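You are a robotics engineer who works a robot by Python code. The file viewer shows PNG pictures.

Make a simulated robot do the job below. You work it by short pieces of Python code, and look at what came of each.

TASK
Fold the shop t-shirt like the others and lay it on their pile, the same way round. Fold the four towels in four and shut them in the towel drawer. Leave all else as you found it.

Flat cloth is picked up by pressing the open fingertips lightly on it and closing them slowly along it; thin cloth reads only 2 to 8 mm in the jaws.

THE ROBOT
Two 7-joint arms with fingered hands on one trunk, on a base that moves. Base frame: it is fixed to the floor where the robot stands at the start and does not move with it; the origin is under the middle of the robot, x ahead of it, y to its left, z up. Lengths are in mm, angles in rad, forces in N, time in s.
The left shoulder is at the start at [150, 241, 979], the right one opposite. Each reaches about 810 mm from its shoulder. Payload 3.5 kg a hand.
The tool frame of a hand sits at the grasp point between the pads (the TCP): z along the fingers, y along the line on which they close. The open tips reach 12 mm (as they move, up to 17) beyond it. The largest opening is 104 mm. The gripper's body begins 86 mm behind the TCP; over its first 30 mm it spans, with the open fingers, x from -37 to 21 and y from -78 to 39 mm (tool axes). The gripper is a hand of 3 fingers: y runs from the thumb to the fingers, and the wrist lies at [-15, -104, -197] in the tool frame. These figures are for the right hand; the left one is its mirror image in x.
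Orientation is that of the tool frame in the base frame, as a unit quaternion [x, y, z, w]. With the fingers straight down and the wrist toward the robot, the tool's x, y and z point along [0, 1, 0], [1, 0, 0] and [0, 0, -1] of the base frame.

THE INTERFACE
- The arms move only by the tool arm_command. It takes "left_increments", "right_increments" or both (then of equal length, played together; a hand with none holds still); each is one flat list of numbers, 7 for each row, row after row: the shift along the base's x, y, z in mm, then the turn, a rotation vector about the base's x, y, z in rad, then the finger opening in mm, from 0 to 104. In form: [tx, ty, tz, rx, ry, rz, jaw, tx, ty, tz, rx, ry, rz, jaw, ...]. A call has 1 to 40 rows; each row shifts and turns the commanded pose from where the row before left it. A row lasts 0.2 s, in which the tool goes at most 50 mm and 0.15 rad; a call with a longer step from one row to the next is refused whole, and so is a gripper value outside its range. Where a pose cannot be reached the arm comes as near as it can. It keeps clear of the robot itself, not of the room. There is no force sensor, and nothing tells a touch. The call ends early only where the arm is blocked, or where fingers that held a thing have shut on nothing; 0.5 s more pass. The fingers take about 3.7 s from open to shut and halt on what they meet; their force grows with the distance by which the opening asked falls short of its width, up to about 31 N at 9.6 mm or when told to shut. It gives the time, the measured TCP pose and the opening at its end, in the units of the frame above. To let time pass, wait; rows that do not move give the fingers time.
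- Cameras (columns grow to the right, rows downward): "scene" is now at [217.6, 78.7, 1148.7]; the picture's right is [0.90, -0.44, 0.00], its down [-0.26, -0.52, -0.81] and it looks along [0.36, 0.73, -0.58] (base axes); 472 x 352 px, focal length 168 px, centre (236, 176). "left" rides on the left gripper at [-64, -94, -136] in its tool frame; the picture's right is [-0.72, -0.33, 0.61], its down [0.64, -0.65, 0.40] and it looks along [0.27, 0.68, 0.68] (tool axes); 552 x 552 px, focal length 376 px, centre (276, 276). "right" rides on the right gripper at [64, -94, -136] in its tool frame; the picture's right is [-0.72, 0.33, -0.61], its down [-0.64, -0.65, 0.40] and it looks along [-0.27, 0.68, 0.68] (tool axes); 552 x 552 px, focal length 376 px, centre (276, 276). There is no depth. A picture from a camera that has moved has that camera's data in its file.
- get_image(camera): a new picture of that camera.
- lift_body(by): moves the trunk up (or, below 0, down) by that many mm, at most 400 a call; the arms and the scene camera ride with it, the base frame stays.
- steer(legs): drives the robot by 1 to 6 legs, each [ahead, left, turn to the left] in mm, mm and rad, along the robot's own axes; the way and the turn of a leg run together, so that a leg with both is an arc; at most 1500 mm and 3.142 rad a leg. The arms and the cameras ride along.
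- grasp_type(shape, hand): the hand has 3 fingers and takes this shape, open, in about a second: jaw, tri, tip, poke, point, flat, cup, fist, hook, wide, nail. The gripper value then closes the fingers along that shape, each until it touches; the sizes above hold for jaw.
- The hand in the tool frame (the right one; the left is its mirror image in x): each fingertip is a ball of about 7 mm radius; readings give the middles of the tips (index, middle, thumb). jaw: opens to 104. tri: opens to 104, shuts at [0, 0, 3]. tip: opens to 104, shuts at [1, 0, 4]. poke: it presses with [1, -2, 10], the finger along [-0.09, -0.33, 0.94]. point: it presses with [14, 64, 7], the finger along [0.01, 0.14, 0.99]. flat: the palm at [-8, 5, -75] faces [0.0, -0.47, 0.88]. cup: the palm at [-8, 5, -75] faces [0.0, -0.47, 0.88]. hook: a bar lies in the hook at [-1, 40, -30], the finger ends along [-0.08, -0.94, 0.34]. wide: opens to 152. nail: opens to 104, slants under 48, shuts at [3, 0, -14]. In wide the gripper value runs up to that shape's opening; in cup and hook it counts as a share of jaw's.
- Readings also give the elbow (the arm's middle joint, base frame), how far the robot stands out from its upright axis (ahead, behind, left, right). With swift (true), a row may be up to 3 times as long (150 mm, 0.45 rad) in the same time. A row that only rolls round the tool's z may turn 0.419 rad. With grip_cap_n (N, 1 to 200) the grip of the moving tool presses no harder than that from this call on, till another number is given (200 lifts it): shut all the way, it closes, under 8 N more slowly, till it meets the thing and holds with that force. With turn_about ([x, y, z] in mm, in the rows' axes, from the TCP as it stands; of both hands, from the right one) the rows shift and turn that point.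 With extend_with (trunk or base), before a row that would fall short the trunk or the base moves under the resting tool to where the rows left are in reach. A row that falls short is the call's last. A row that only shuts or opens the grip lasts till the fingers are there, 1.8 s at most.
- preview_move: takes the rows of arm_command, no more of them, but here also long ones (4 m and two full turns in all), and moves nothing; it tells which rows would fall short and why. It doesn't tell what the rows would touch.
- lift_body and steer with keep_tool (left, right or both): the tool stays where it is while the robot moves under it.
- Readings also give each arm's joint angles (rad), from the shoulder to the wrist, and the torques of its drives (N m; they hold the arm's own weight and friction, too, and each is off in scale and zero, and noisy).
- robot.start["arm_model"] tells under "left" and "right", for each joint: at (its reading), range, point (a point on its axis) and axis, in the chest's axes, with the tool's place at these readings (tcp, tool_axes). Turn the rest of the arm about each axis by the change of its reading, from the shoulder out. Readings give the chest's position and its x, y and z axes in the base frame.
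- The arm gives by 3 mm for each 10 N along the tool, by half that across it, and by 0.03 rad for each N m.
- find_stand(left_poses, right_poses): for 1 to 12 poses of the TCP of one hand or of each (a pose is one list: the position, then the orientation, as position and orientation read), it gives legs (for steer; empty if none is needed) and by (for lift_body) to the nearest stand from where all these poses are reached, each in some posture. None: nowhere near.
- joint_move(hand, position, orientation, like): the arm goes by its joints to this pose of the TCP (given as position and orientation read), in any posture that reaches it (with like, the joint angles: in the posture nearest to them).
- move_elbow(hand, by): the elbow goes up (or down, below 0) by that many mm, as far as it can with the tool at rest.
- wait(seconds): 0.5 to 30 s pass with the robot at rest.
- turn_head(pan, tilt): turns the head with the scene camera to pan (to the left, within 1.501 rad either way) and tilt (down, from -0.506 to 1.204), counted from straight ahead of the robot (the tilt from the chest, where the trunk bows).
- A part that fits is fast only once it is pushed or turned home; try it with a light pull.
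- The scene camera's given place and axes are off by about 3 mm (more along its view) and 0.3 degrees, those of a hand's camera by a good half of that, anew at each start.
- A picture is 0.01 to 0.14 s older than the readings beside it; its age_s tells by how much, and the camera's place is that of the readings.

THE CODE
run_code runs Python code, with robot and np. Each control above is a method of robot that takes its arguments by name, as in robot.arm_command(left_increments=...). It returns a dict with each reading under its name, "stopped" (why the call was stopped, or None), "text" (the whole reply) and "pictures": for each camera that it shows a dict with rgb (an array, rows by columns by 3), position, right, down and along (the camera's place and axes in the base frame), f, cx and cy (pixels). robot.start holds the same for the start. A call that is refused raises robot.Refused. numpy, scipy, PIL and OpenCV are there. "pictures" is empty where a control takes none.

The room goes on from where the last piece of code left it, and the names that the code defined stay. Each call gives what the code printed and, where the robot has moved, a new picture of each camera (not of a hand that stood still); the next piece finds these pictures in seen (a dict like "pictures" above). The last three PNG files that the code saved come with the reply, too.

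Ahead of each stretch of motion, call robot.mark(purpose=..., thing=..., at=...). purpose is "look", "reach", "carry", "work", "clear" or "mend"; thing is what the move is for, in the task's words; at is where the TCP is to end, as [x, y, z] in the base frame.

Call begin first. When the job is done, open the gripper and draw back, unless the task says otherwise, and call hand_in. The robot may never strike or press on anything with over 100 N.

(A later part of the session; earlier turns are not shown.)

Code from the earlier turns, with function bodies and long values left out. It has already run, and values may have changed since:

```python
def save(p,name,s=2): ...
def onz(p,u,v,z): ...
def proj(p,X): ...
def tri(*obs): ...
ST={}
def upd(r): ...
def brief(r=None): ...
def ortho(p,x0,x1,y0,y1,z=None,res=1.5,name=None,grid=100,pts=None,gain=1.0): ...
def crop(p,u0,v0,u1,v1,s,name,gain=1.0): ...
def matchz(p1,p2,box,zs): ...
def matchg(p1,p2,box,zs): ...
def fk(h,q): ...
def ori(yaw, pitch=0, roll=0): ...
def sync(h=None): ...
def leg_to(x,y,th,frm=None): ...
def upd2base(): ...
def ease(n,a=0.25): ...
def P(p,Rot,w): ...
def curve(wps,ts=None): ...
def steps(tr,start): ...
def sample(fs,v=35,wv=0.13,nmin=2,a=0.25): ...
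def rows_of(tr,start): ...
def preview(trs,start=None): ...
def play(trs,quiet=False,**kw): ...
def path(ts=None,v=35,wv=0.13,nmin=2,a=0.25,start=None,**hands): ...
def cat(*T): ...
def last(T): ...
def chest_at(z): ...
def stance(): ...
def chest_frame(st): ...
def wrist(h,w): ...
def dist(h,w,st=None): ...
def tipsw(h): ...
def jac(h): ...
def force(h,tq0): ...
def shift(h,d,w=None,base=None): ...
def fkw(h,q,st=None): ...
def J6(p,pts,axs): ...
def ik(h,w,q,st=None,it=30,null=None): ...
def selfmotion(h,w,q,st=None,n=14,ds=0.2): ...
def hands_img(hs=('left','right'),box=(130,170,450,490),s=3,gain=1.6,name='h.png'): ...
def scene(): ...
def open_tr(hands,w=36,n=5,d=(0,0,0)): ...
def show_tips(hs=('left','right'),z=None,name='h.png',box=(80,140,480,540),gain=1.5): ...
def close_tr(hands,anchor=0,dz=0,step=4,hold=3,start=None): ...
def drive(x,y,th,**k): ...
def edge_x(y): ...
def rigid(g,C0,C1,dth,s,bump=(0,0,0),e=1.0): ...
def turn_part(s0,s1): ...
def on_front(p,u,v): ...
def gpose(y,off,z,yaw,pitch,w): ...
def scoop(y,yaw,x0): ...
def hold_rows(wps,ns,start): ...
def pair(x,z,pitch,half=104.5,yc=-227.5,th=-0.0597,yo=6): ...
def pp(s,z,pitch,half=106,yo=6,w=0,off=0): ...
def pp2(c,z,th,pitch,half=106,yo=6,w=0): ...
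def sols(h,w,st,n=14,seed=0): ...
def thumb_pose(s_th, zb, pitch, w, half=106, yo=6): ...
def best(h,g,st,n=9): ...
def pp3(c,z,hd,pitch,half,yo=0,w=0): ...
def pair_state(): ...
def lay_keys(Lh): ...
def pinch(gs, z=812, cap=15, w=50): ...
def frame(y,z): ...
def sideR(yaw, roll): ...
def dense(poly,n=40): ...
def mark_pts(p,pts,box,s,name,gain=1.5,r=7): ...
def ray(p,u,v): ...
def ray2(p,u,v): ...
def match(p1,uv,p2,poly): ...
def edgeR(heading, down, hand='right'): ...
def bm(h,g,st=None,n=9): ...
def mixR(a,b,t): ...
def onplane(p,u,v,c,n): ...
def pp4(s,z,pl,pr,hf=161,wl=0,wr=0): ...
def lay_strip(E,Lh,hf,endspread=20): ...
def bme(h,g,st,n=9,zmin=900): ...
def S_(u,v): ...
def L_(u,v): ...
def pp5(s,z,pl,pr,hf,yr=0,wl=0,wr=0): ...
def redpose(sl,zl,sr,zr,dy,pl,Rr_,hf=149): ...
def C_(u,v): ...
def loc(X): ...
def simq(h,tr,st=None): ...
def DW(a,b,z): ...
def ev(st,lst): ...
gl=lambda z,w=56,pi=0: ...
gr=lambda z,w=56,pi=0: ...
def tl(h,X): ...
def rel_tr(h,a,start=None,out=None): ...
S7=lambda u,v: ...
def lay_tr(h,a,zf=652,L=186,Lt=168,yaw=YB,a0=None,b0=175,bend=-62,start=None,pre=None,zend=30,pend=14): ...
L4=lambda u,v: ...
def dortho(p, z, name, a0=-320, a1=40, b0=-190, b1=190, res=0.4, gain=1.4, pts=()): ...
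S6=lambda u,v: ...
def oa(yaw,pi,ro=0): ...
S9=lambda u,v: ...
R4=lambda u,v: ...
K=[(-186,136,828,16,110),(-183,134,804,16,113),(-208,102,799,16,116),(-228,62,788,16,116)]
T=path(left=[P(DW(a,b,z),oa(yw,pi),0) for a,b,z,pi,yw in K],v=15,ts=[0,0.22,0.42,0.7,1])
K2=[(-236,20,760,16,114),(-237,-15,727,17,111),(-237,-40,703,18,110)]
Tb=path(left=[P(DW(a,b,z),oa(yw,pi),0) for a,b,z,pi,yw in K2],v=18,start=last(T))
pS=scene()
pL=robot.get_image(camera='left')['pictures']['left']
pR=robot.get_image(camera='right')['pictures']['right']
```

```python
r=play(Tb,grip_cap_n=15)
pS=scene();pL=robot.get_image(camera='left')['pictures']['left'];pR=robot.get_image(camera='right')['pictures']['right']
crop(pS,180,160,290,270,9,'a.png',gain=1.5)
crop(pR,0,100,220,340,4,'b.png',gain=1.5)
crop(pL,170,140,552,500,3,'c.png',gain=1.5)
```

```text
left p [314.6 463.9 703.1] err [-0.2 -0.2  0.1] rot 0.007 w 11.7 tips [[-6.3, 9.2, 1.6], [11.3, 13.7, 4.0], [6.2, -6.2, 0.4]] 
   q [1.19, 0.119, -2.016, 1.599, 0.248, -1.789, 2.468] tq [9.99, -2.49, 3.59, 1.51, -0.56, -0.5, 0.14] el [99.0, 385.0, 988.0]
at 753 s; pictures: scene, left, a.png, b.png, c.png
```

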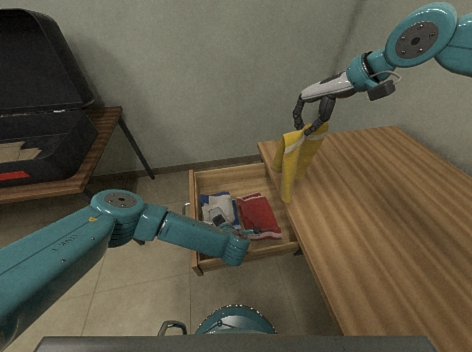

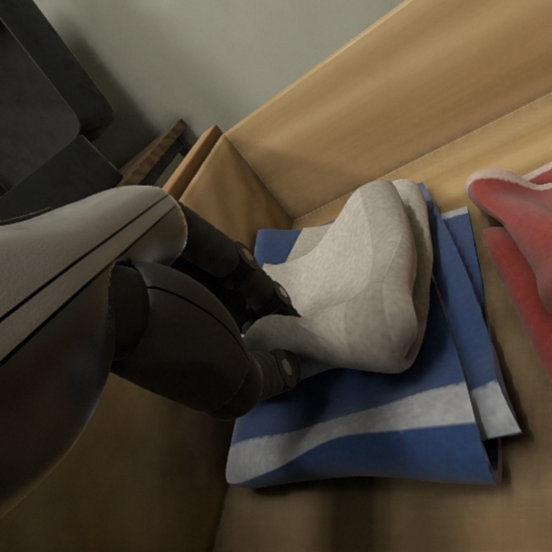

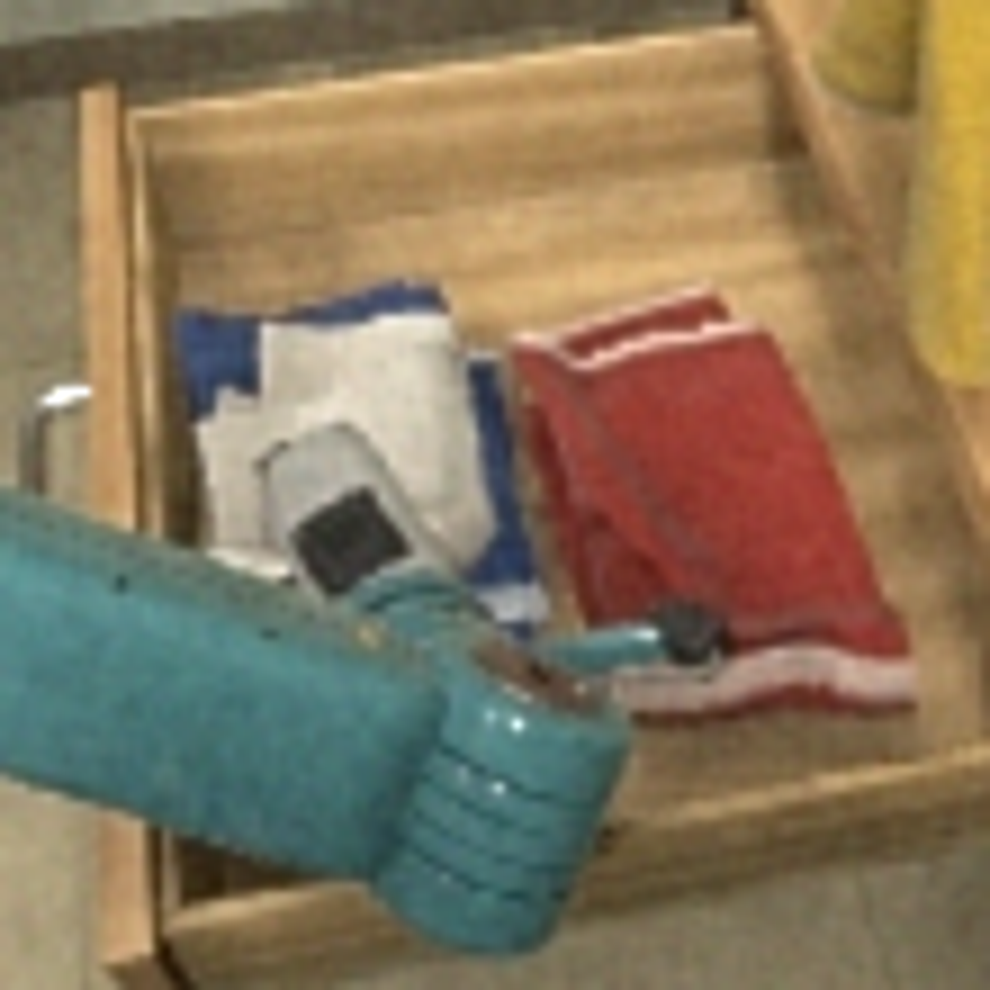

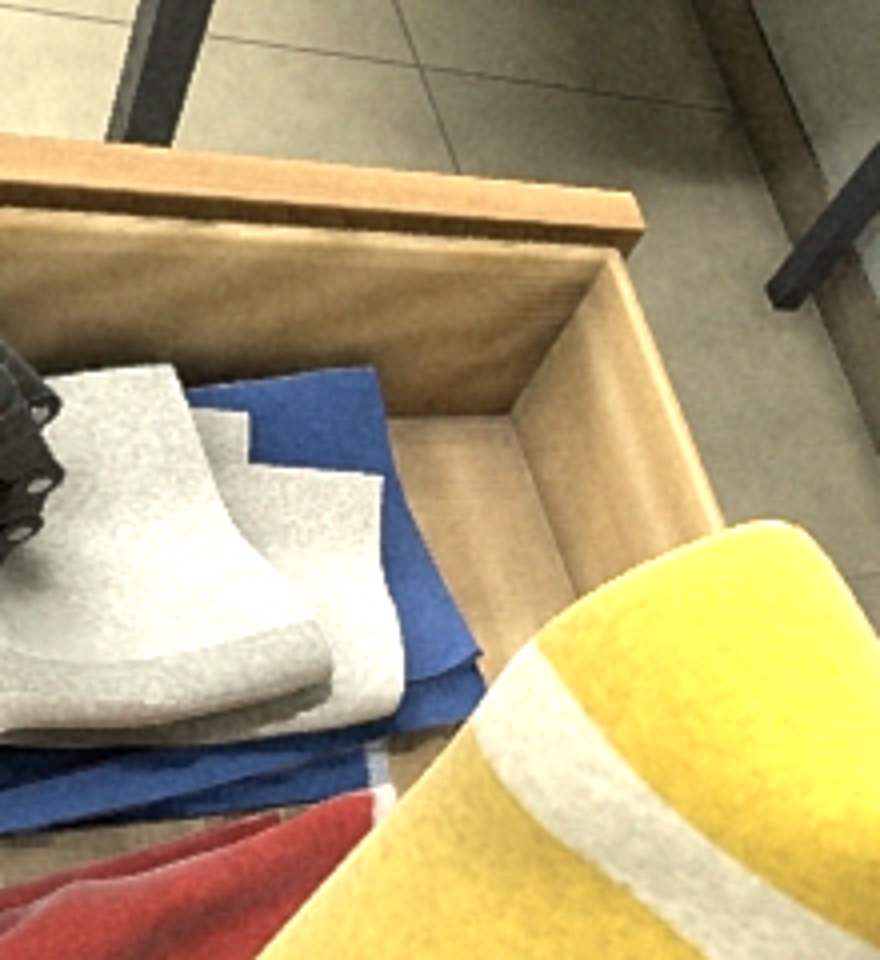

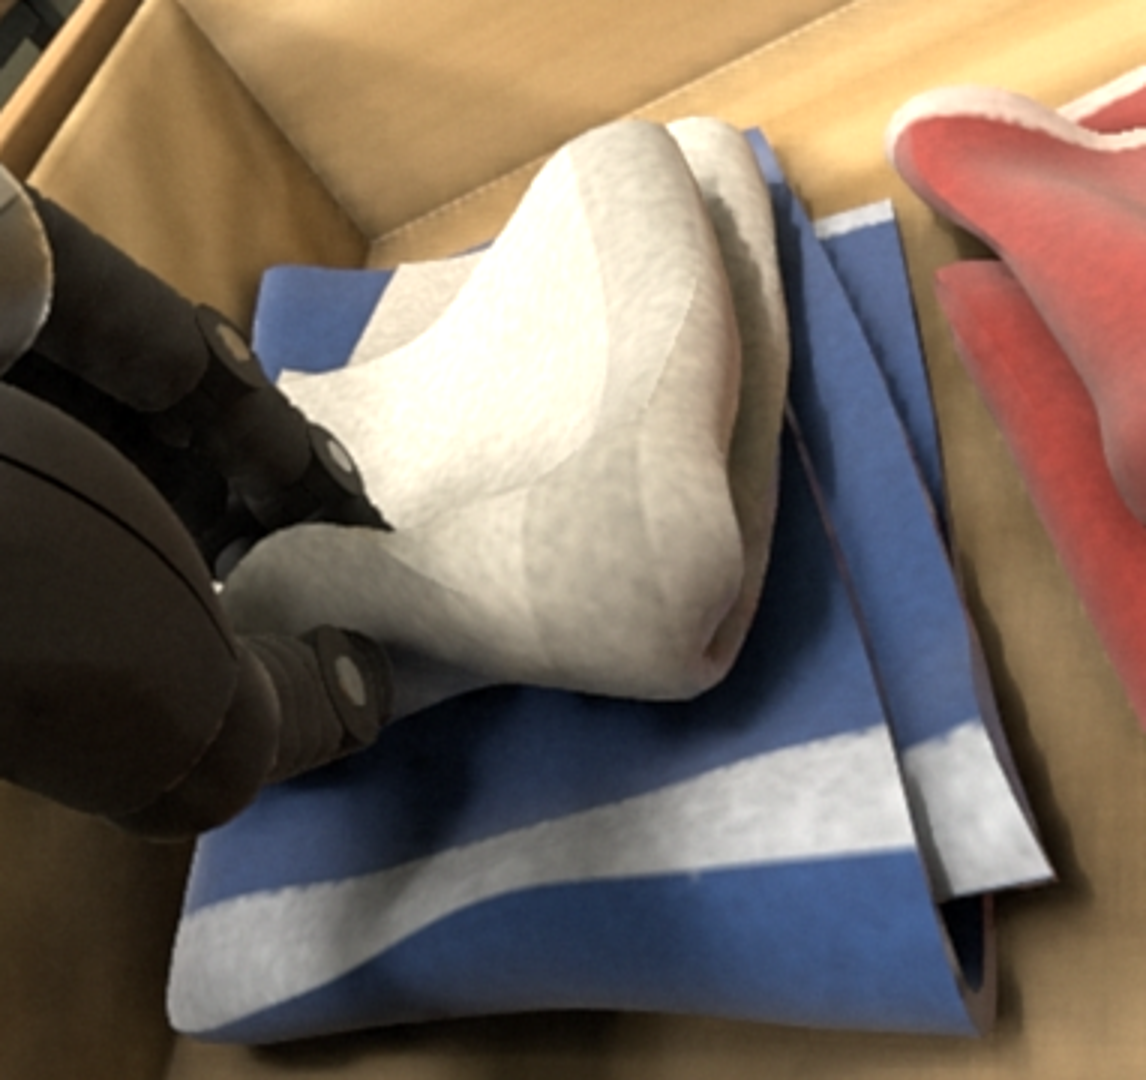

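```python
S9=lambda u,v:(180+u/9,160+v/9);R4=lambda u,v:(u/4,100+v/4);L3=lambda u,v:(170+u/3,140+v/3)
for n,obs in(('top outer',((pS,*S9(196,424)),(pR,*R4(172,365)))),('2nd',((pS,*S9(220,392)),(pR,*R4(248,412)),(pL,*L3(282,370)))),('3rd',((pS,*S9(262,324)),(pR,*R4(382,476)),(pL,*L3(398,264)))),('low fold',((pS,*S9(445,316)),(pR,*R4(400,705)),(pL,*L3(720,120)))),('top fold end',((pR,*R4(328,650)),(pL,*L3(630,120)))),('ridge fold end',((pS,*S9(490,545)),(pL,*L3(725,660))))):
    X,e=tri(*obs);print(n,loc(X),e)
dortho(pS,682,'c.png',-320,-120,-110,150,res=0.35)
dortho(pR,682,'d.png',-320,-120,-110,150,res=0.35)
```

```text
top outer [-302.6   38.5  705.4] [array([-0., -0.]), array([-0.1,  0.1])]
2nd [-292.6   64.   688.4] [array([-0.1,  0.1]), array([0.7, 1.2]), array([-1.8, -0.1])]
3rd [-270.4  106.4  678.3] [array([-0.1,  0.1]), array([0.3, 1. ]), array([-1.3, -0.5])]
low fold [-177.8   85.   687.1] [array([0.5, 0.5]), array([ 1.7, -1.3]), array([-0.9,  0.5])]
top fold end [-187.4   55.1  712.8] [array([0.2, 1.3]), array([-3.2,  0.4])]
ridge fold end [-183.   -44.6  691.5] [array([-0.4,  1.4]), array([  2.4, -14. ])]
at 753 s; pictures: c.png, d.png
```

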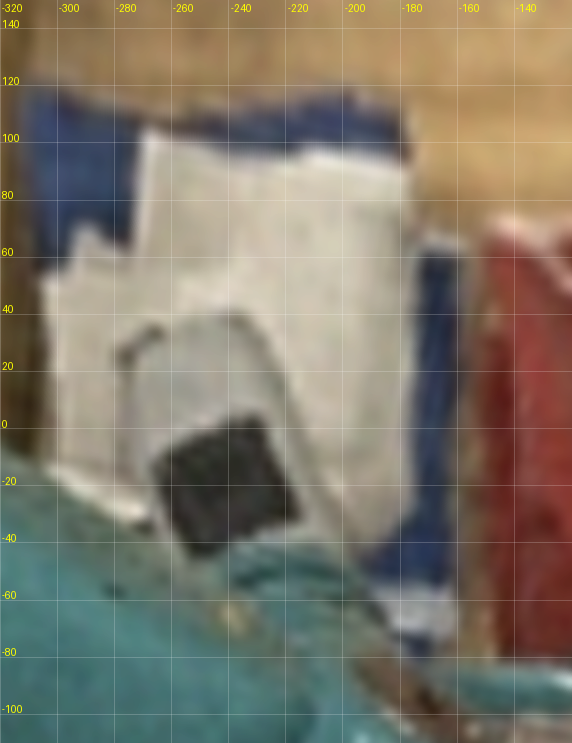

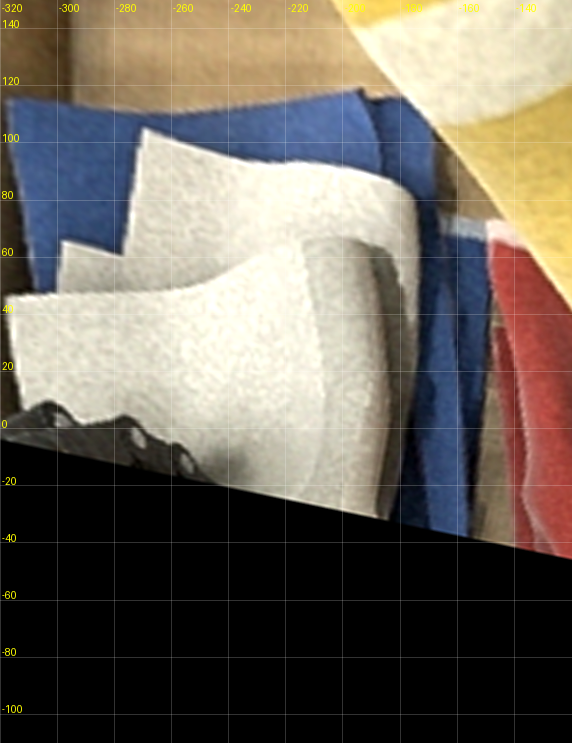

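```python
T=path(left=[P(DW(-234,-26,708),oa(109,19),0),P(DW(-232,-12,705),oa(108,19),0)],v=8)
assert preview(T)
r=play(T,grip_cap_n=15)
pS=scene();pL=robot.get_image(camera='left')['pictures']['left'];pR=robot.get_image(camera='right')['pictures']['right']
crop(pR,0,100,220,340,4,'b.png',gain=1.5)
crop(pL,170,140,552,500,3,'c.png',gain=1.5)
dortho(pS,685,'d.png',-320,-120,-110,150,res=0.35)
```

```text
preview(5 rows,k=1): every row is in reach
left p [321.5 491.4 705.9] err [ 0.1 -0.4  0.9] rot 0.003 w 11.7 tips [[-5.6, 9.5, 2.8], [11.3, 13.7, 4.0], [4.9, -5.7, -0.5]] 
   q [1.216, 0.124, -2.009, 1.539, 0.23, -1.71, 2.412] tq [10.45, -2.59, 3.52, 0.79, -0.76, -0.36, 0.2] el [98.9, 390.0, 995.0]
at 755 s; pictures: scene, left, b.png, c.png, d.png
```

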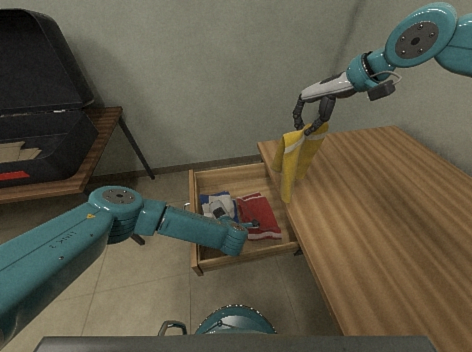

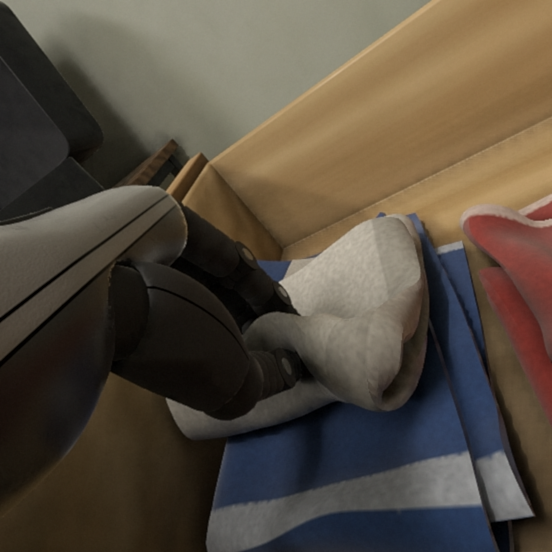

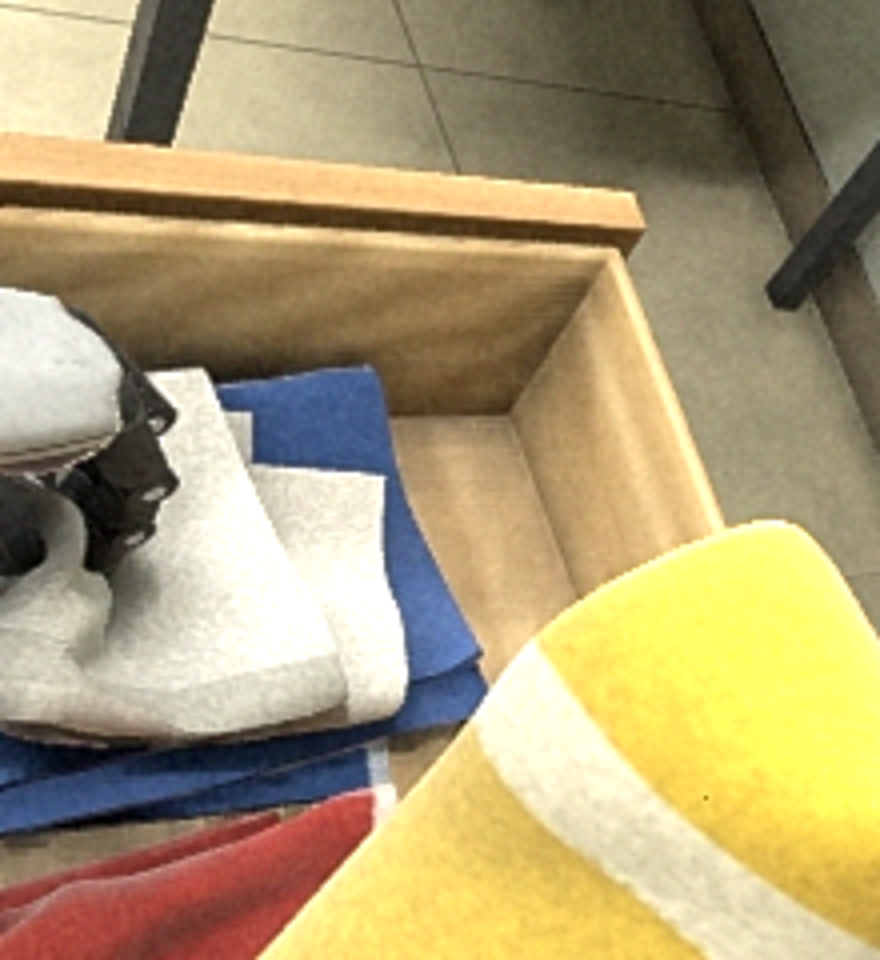

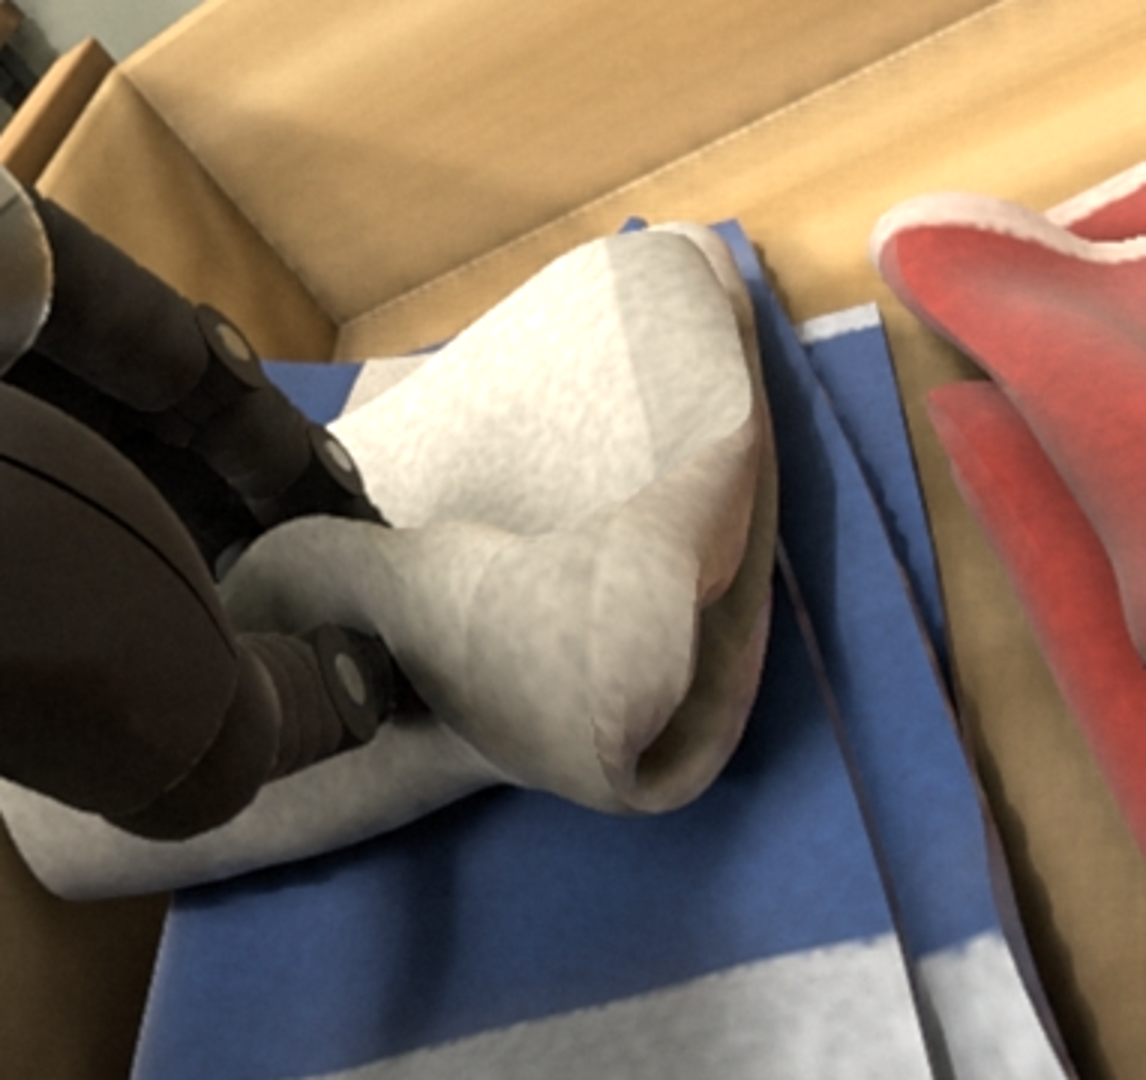

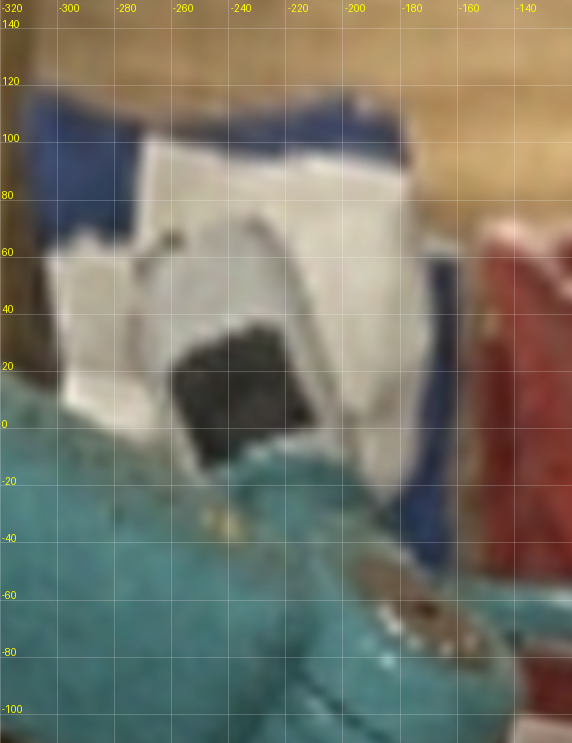

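```python
T1=path(left=[P(DW(-229,-23,704),oa(108,17),32)],nmin=5)
T2=path(left=[P(DW(-226,-36,718),oa(107,12),38),P(DW(-226,-38,775),oa(102,5),44),P(DW(-285,-50,885),ori(74,0),40),P(DW(-370,-45,950),ori(40,0),30)],v=34,start=last(T1),ts=[0,0.14,0.32,0.66,1])
TL=cat(T1,T2)
assert preview(TL)
robot.mark(purpose='clear',thing='white towel',at=[float(x) for x in DW(-370,-45,950)])
r=play(TL)
pS=scene();pL=robot.get_image(camera='left')['pictures']['left'];pR=robot.get_image(camera='right')['pictures']['right']
crop(pR,0,100,220,340,4,'b.png',gain=1.5)
crop(pL,280,0,552,400,3,'c.png',gain=1.3)
dortho(pS,685,'d.png',-320,20,-150,160,res=0.4)
```

```text
preview(23 rows,k=1): every row is in reach
left p [181.5 466.5 950.1] err [-0.2 -0.5  0.1] rot 0.002 w 28.9 tips [[-5.3, 21.6, 4.3], [11.6, 23.4, 3.4], [-0.3, -22.9, 3.3]] 
   q [1.916, 1.178, -1.81, 2.354, 1.169, -0.935, 0.695] tq [8.67, -0.8, 5.24, 0.03, -0.14, 0.31, 0.13] el [-178.0, 341.0, 1175.0]
at 760 s; pictures: scene, left, b.png, c.png, d.png
```

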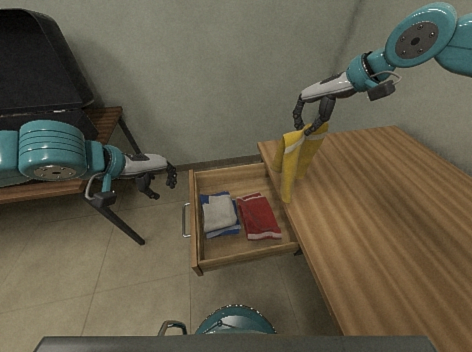

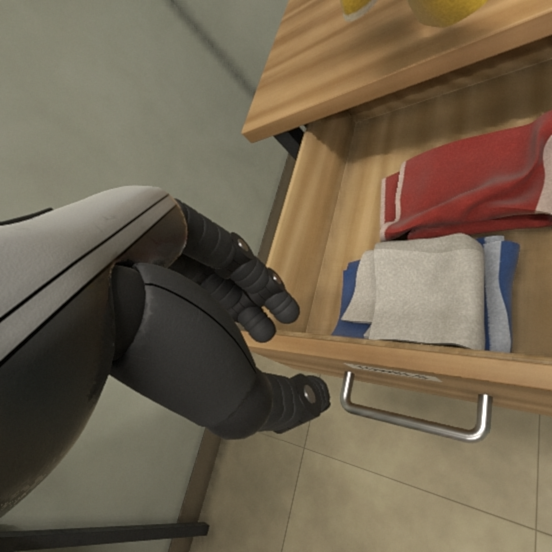

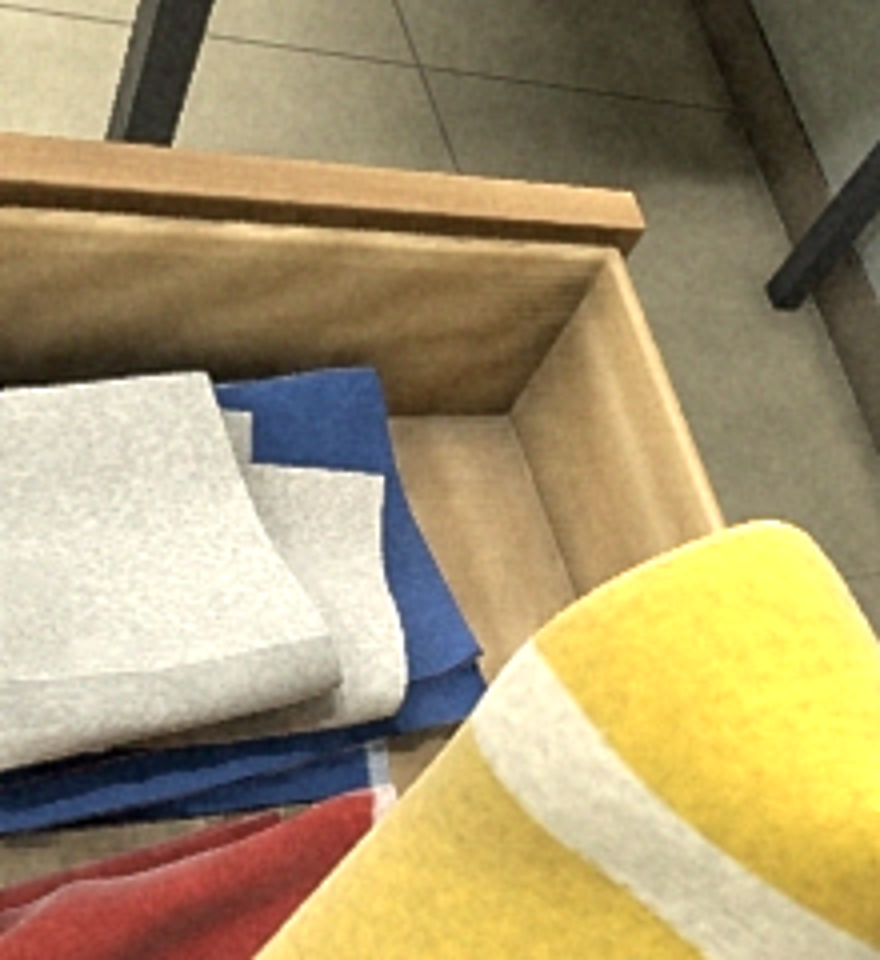

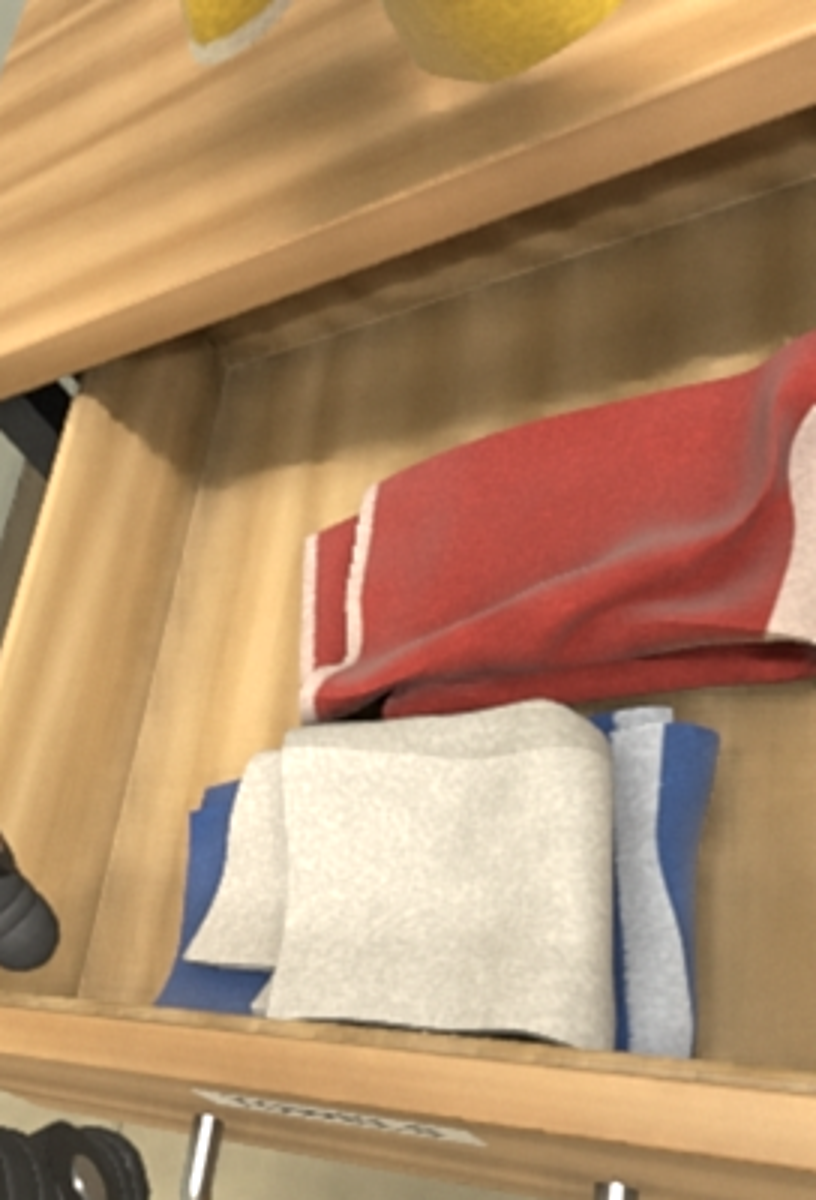

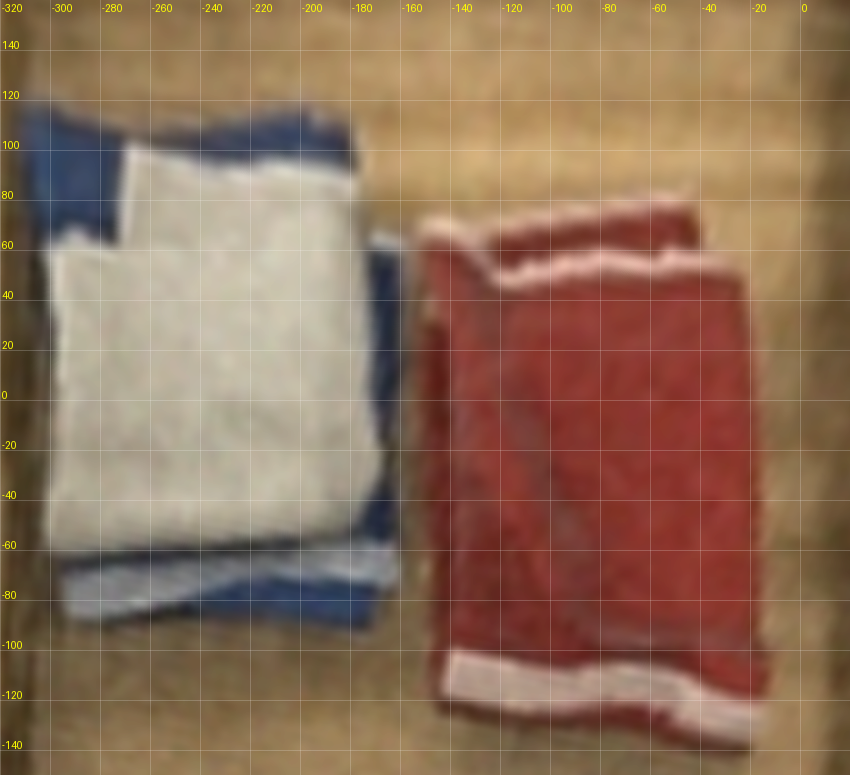

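```python
T=path(right=[P(DW(-85,60,1052),oa(117,4),0),P(DW(-120,135,1000),oa(113,10),0),P(DW(-124,178,925),oa(112,16),0)],v=26,wv=0.1,ts=[0,0.4,0.72,1])
K=[(-124,195,880,16,112),(-100,150,868,16,110),(-86,95,855,15,108),(-84,30,810,14,108),(-84,-35,752,14,108),(-84,-75,712,14,108)]
Tb=path(right=[P(DW(a,b,z),oa(yw,pi),0) for a,b,z,pi,yw in K],v=22,start=last(T))
ok=preview(cat(T,Tb))
TT=cat(T,Tb);Q=simq('right',TT['right'])
for q,w in list(zip(Q,TT['right']))[::5]+[(Q[-1],TT['right'][-1])]:
    p,M,pts,axs=fkw('right',q);print(loc(w['p']).round(0),q.round(2),'wr',loc(pts[5]).round(0),'el',loc(pts[3]).round(0))
if ok:
    robot.mark(purpose='carry',thing='yellow towel onto the red one in the towel drawer',at=[float(x) for x in DW(-84,-75,712)])
    r=play(T,grip_cap_n=15)
    pS=scene();pL=robot.get_image(camera='left')['pictures']['left'];pR=robot.get_image(camera='right')['pictures']['right']
    crop(pS,190,110,300,220,9,'a.png',gain=1.5)
    crop(pL,150,0,450,300,3,'c.png',gain=1.3)
```

```text
preview(50 rows,k=2): every row is in reach
[   9.   -9. 1062.] [ 2.19  0.87 -1.84  1.78  1.83 -0.95  0.06] wr [  81.  -85. 1260.] el [ 234. -320. 1244.]
[ -70.   43. 1056.] [ 2.17  0.6  -1.88  1.67  1.67 -0.84  0.35] wr [  -3.  -49. 1248.] el [ 179. -262. 1260.]
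[-119.  128. 1007.] [ 2.03  0.33 -1.94  1.37  1.47 -0.66  0.52] wr [ -58.   11. 1187.] el [ 112. -207. 1232.]
[-124.  176.  930.] [ 1.85  0.21 -2.01  1.16  1.2  -0.46  0.67] wr [ -65.   38. 1096.] el [  82. -185. 1178.]
[-124.  189.  908.] [ 1.79  0.16 -2.02  1.05  1.23 -0.41  0.61] wr [ -66.   50. 1073.] el [  68. -180. 1160.]
[-120.  190.  876.] [ 1.73  0.15 -2.03  1.    1.17 -0.36  0.65] wr [ -63.   50. 1041.] el [  63. -179. 1140.]
[-92. 128. 863.] [ 1.7   0.4  -1.95  1.42  0.69 -0.53  1.05] wr [ -39.  -12. 1029.] el [ 132. -207. 1135.]
[-85.  58. 832.] [ 1.6   0.56 -1.9   1.72  0.43 -0.7   1.22] wr [ -32.  -80. 1000.] el [ 172. -237. 1109.]
[-84. -20. 766.] [ 1.37  0.66 -1.9   1.89  0.1  -0.81  1.37] wr [ -32. -156.  936.] el [ 192. -272. 1057.]
[-84. -66. 722.] [ 1.22  0.69 -1.91  1.93 -0.11 -0.85  1.45] wr [ -32. -202.  891.] el [ 196. -297. 1024.]
[-84. -75. 712.] [ 1.18  0.7  -1.92  1.92 -0.16 -0.86  1.47] wr [ -32. -212.  881.] el [ 195. -302. 1017.]
right p [440.2 675.3 925.3] err [-0.3  0.3  0.3] rot 0.004 w 12.2 tips [[5.9, 13.3, 3.9], [-10.6, 10.9, 2.8], [5.5, -7.7, 0.9]] 
   q [1.834, 0.211, -2.0, 1.15, 1.166, -0.452, 0.684] tq [14.44, 1.03, 4.86, -1.38, -0.29, 0.59, 0.13] el [623.0, 301.0, 1173.0]
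at 764 s; pictures: scene, right, a.png, c.png
```

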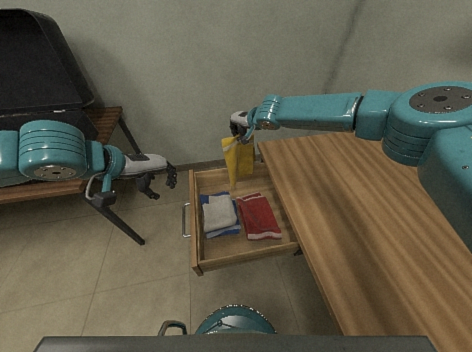

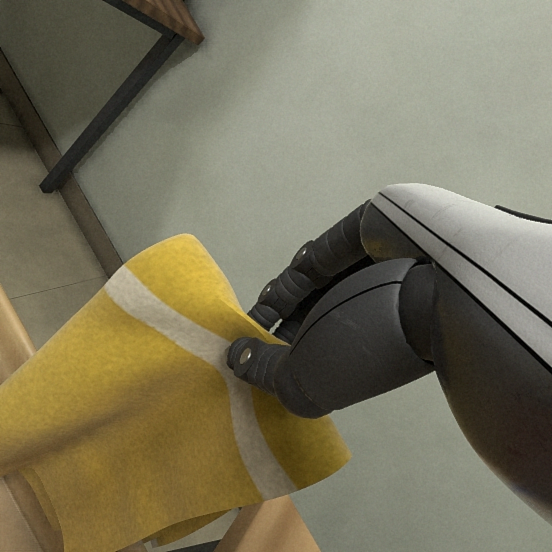

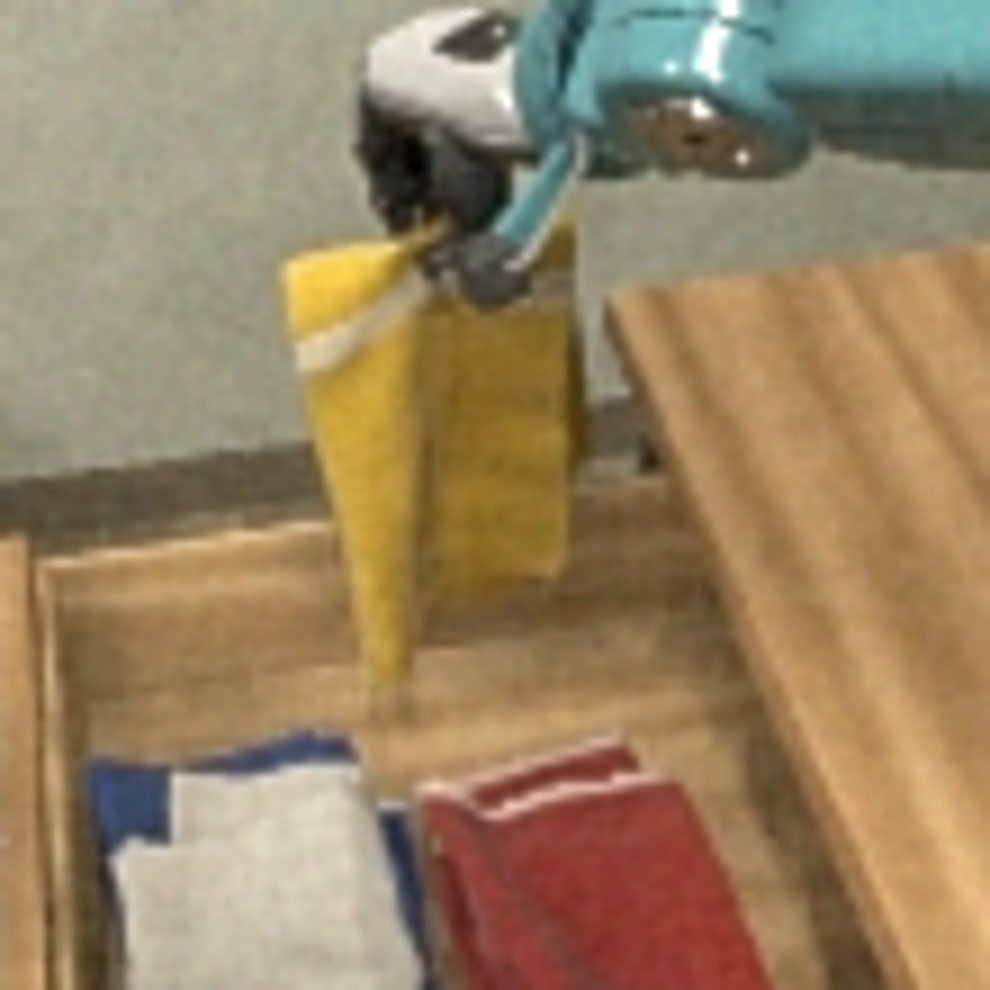

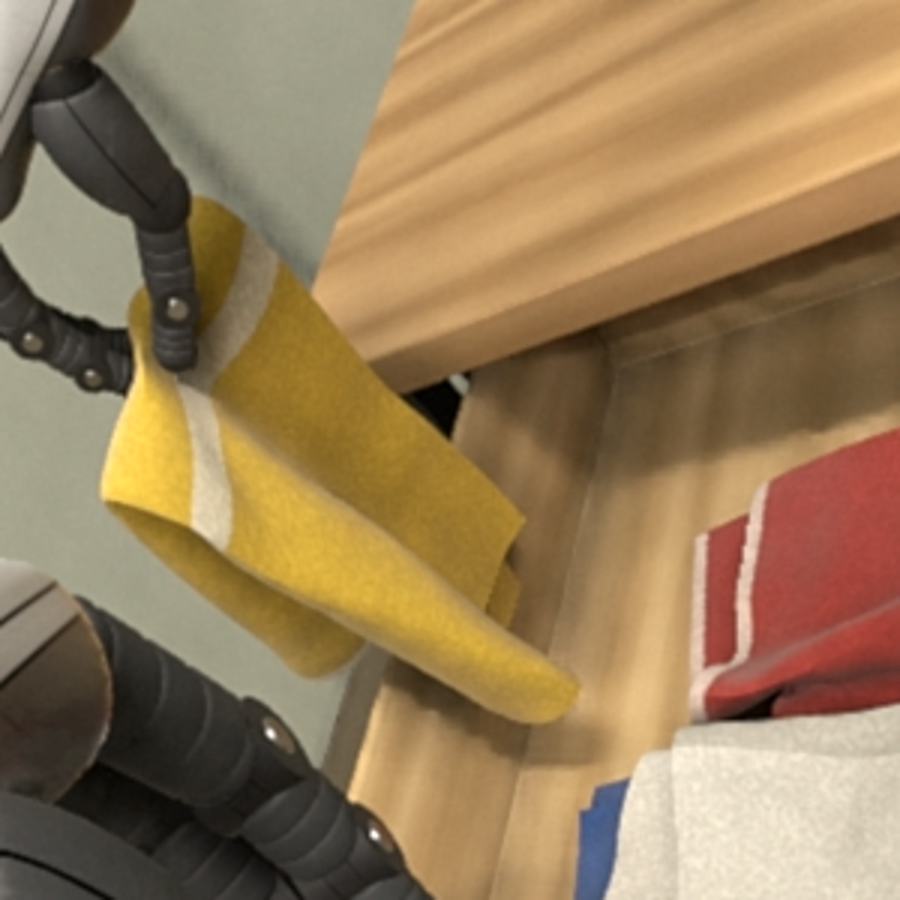

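```python
S9=lambda u,v:(190+u/9,110+v/9);L3=lambda u,v:(150+u/3,v/3)
c0=loc(ST['right']['p'])
for n,obs in(('near fold tip',((pS,*S9(385,688)),(pL,*L3(572,705)))),('near open',((pS,*S9(558,574)),(pL,*L3(524,520)),(pR,64,552))),('top fold',((pS,*S9(283,268)),(pL,*L3(103,497)),(pR,190,234))),('top open',((pS,*S9(575,215)),(pL,*L3(200,197)),(pR,351,455))),('stripe fold',((pS,*S9(300,372)),(pL,*L3(228,548)),(pR,105,286)))):
    X,e=tri(*obs);print(n,loc(X),(loc(X)-c0).round(0),e)
for z in(755,765,775,785): print(z,loc(onz(pL,*L3(310,678),z)))
```

```text
near fold tip [-158.6  117.9  707. ] [ -34.  -60. -218.] [array([0. , 0.1]), array([-0.4, -0.1])]
near open [-64.9 156.1 730. ] [  59.  -22. -195.] [array([-0.9,  0.3]), array([-1.5,  0.5]), array([1.1, 9.6])]
top fold [-187.5  178.   923.6] [-63.  -0.  -2.] [array([0.1, 0.2]), array([-0.3,  0. ]), array([ 1.1, -0.7])]
top open [-66.8 168.4 940.5] [ 58. -10.  15.] [array([-0.2,  0.2]), array([-3.1, -0.2]), array([-2.2,  8.4])]
stripe fold [-186.   155.5  883.9] [-62. -23. -41.] [array([0. , 0.6]), array([-1.1, -0.5]), array([ 2.3, -0.9])]
755 [-156.7  242.4  755. ]
765 [-163.9  230.3  765. ]
775 [-171.1  218.3  775. ]
785 [-178.2  206.2  785. ]
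at 764 s; pictures: none, as the robot has not moved
```

```python
K=[(-124,184,895,17,111,4),(-120,180,868,17,110,8),(-102,146,858,16,109,9),(-88,100,846,15,108,7),(-84,35,810,14,108,3),(-84,-30,758,14,108,0),(-84,-70,718,14,108,0)]
Tb=path(right=[P(DW(a,b,z),oa(yw,pi,ro),0) for a,b,z,pi,yw,ro in K],v=19,ts=[0,.09,.19,.32,.46,.65,.85,1])
assert preview(Tb)
r=play(Tb,grip_cap_n=15)
pS=scene();pL=robot.get_image(camera='left')['pictures']['left'];pR=robot.get_image(camera='right')['pictures']['right']
crop(pL,280,60,552,330,4,'c.png',gain=1.3)
dortho(pS,690,'d.png',-220,20,-150,180,res=0.4)
```

```text
preview(29 rows,k=1): every row is in reach
right p [465.5 425.7 718.4] err [-0.2  0.6  0.4] rot 0.006 w 12.0 tips [[5.9, 13.3, 3.9], [-10.6, 10.9, 2.8], [3.9, -6.8, 1.0]] 
   q [1.073, 0.723, -1.747, 1.925, -0.098, -0.834, 1.312] tq [7.93, 1.52, 4.0, 3.28, -0.49, 0.06, 0.09] el [732.0, 159.0, 1002.0]
at 770 s; pictures: scene, right, c.png, d.png
```

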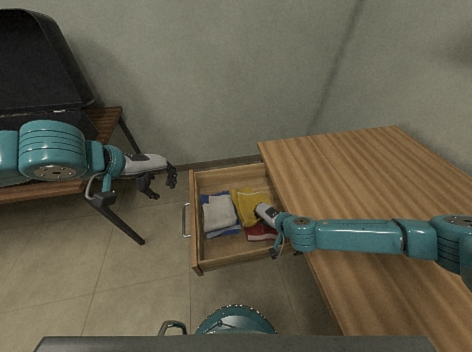

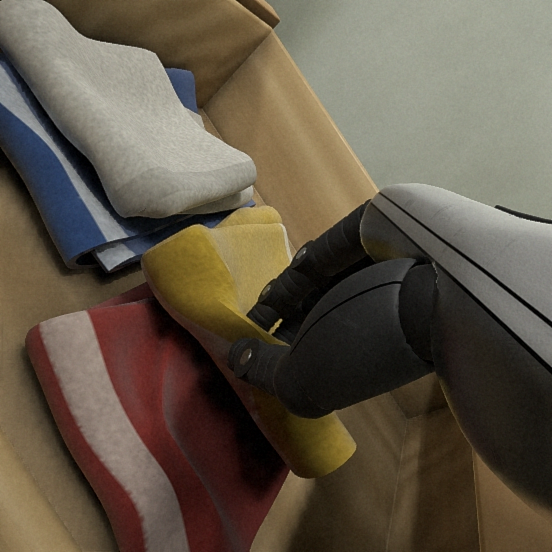

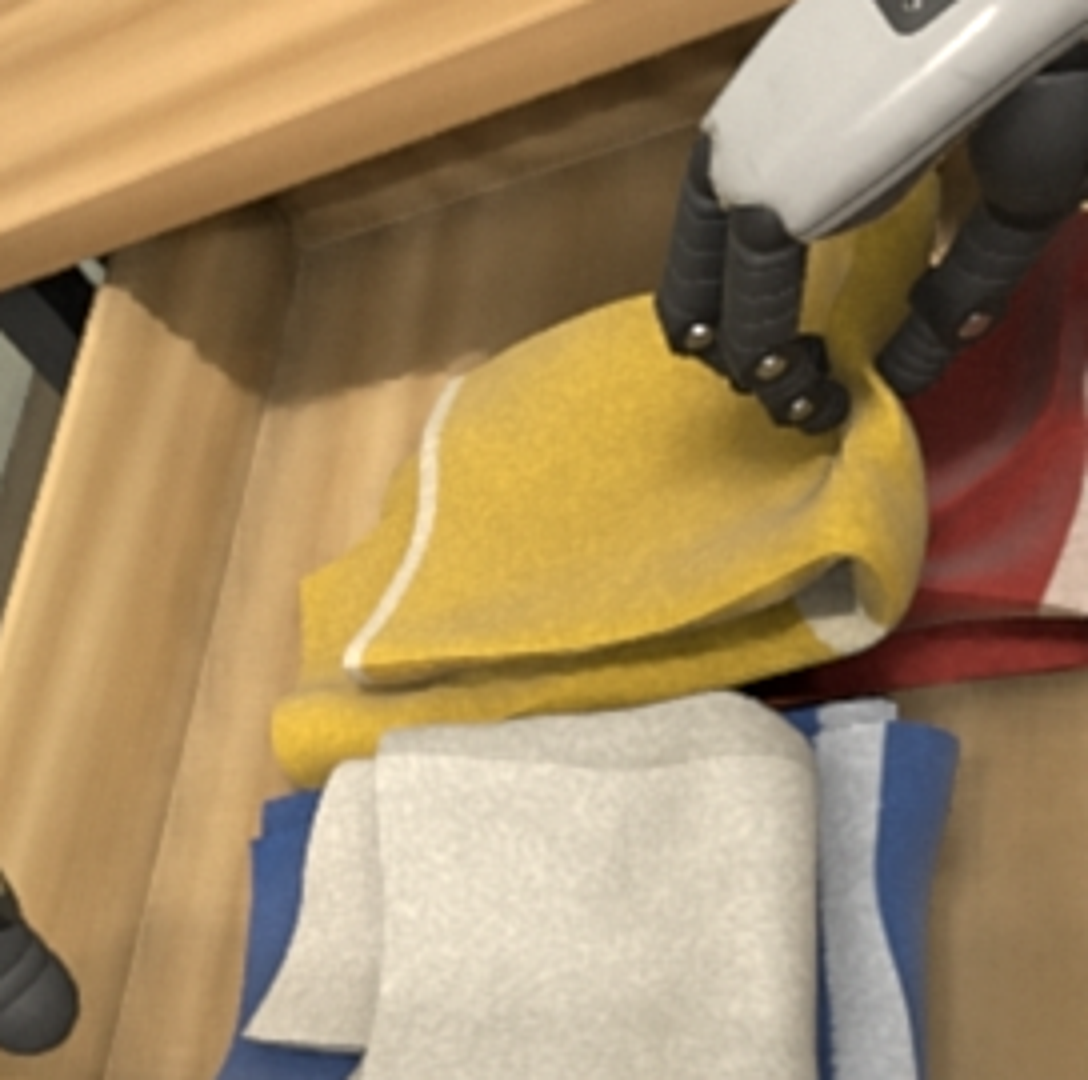

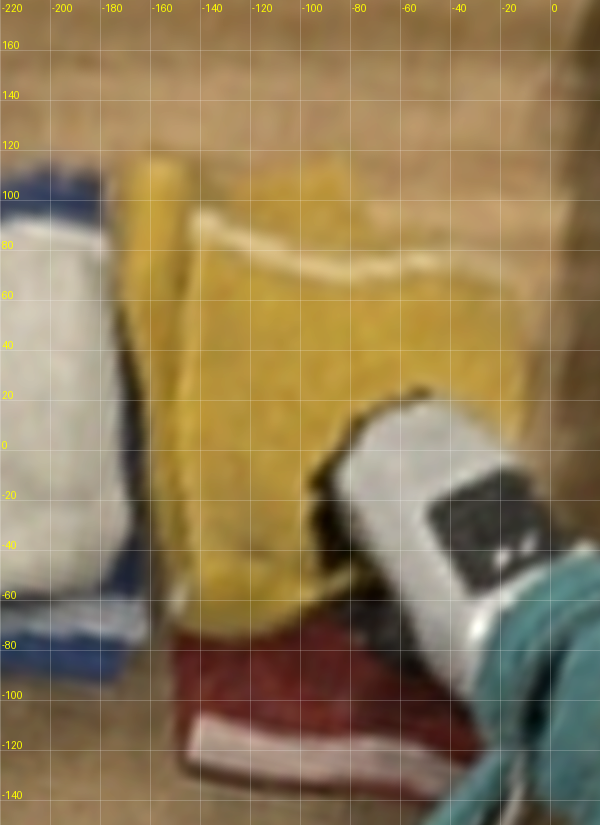

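```python
T0=path(right=[P(DW(-84,-69,709),oa(108,14),0)],nmin=2)
T1=path(right=[P(DW(-81,-79,709),oa(107,12),32)],nmin=5,start=last(T0))
T2=path(right=[P(DW(-80,-90,724),oa(106,7),38),P(DW(-78,-92,785),oa(104,2),44),P(DW(-55,-100,890),ori(102,0),52),P(DW(30,-110,975),ori(105,0),60)],v=34,start=last(T1),ts=[0,0.14,0.33,0.64,1])
TT=cat(T0,T1,T2)
assert preview(TT)
robot.mark(purpose='clear',thing='yellow towel',at=[float(x) for x in DW(30,-110,975)])
r=play(TT)
pS=scene();pL=robot.get_image(camera='left')['pictures']['left'];pR=robot.get_image(camera='right')['pictures']['right']
crop(pL,300,70,552,380,4,'c.png',gain=1.3)
dortho(pS,690,'d.png',-320,20,-160,180,res=0.4)
```

```text
preview(21 rows,k=1): every row is in reach
right p [577.1 377.8 974.9] err [-0.1 -0.6 -0.1] rot 0.007 w 59.2 tips [[6.0, 36.9, 3.4], [-11.0, 36.9, 3.8], [0.3, -37.8, 3.4]] 
   q [1.735, 1.227, -1.511, 2.334, 1.213, -1.084, 0.689] tq [7.51, 0.04, 5.11, 0.04, -0.24, 0.31, 0.08] el [810.0, 76.0, 1159.0]
at 775 s; pictures: scene, right, c.png, d.png
```

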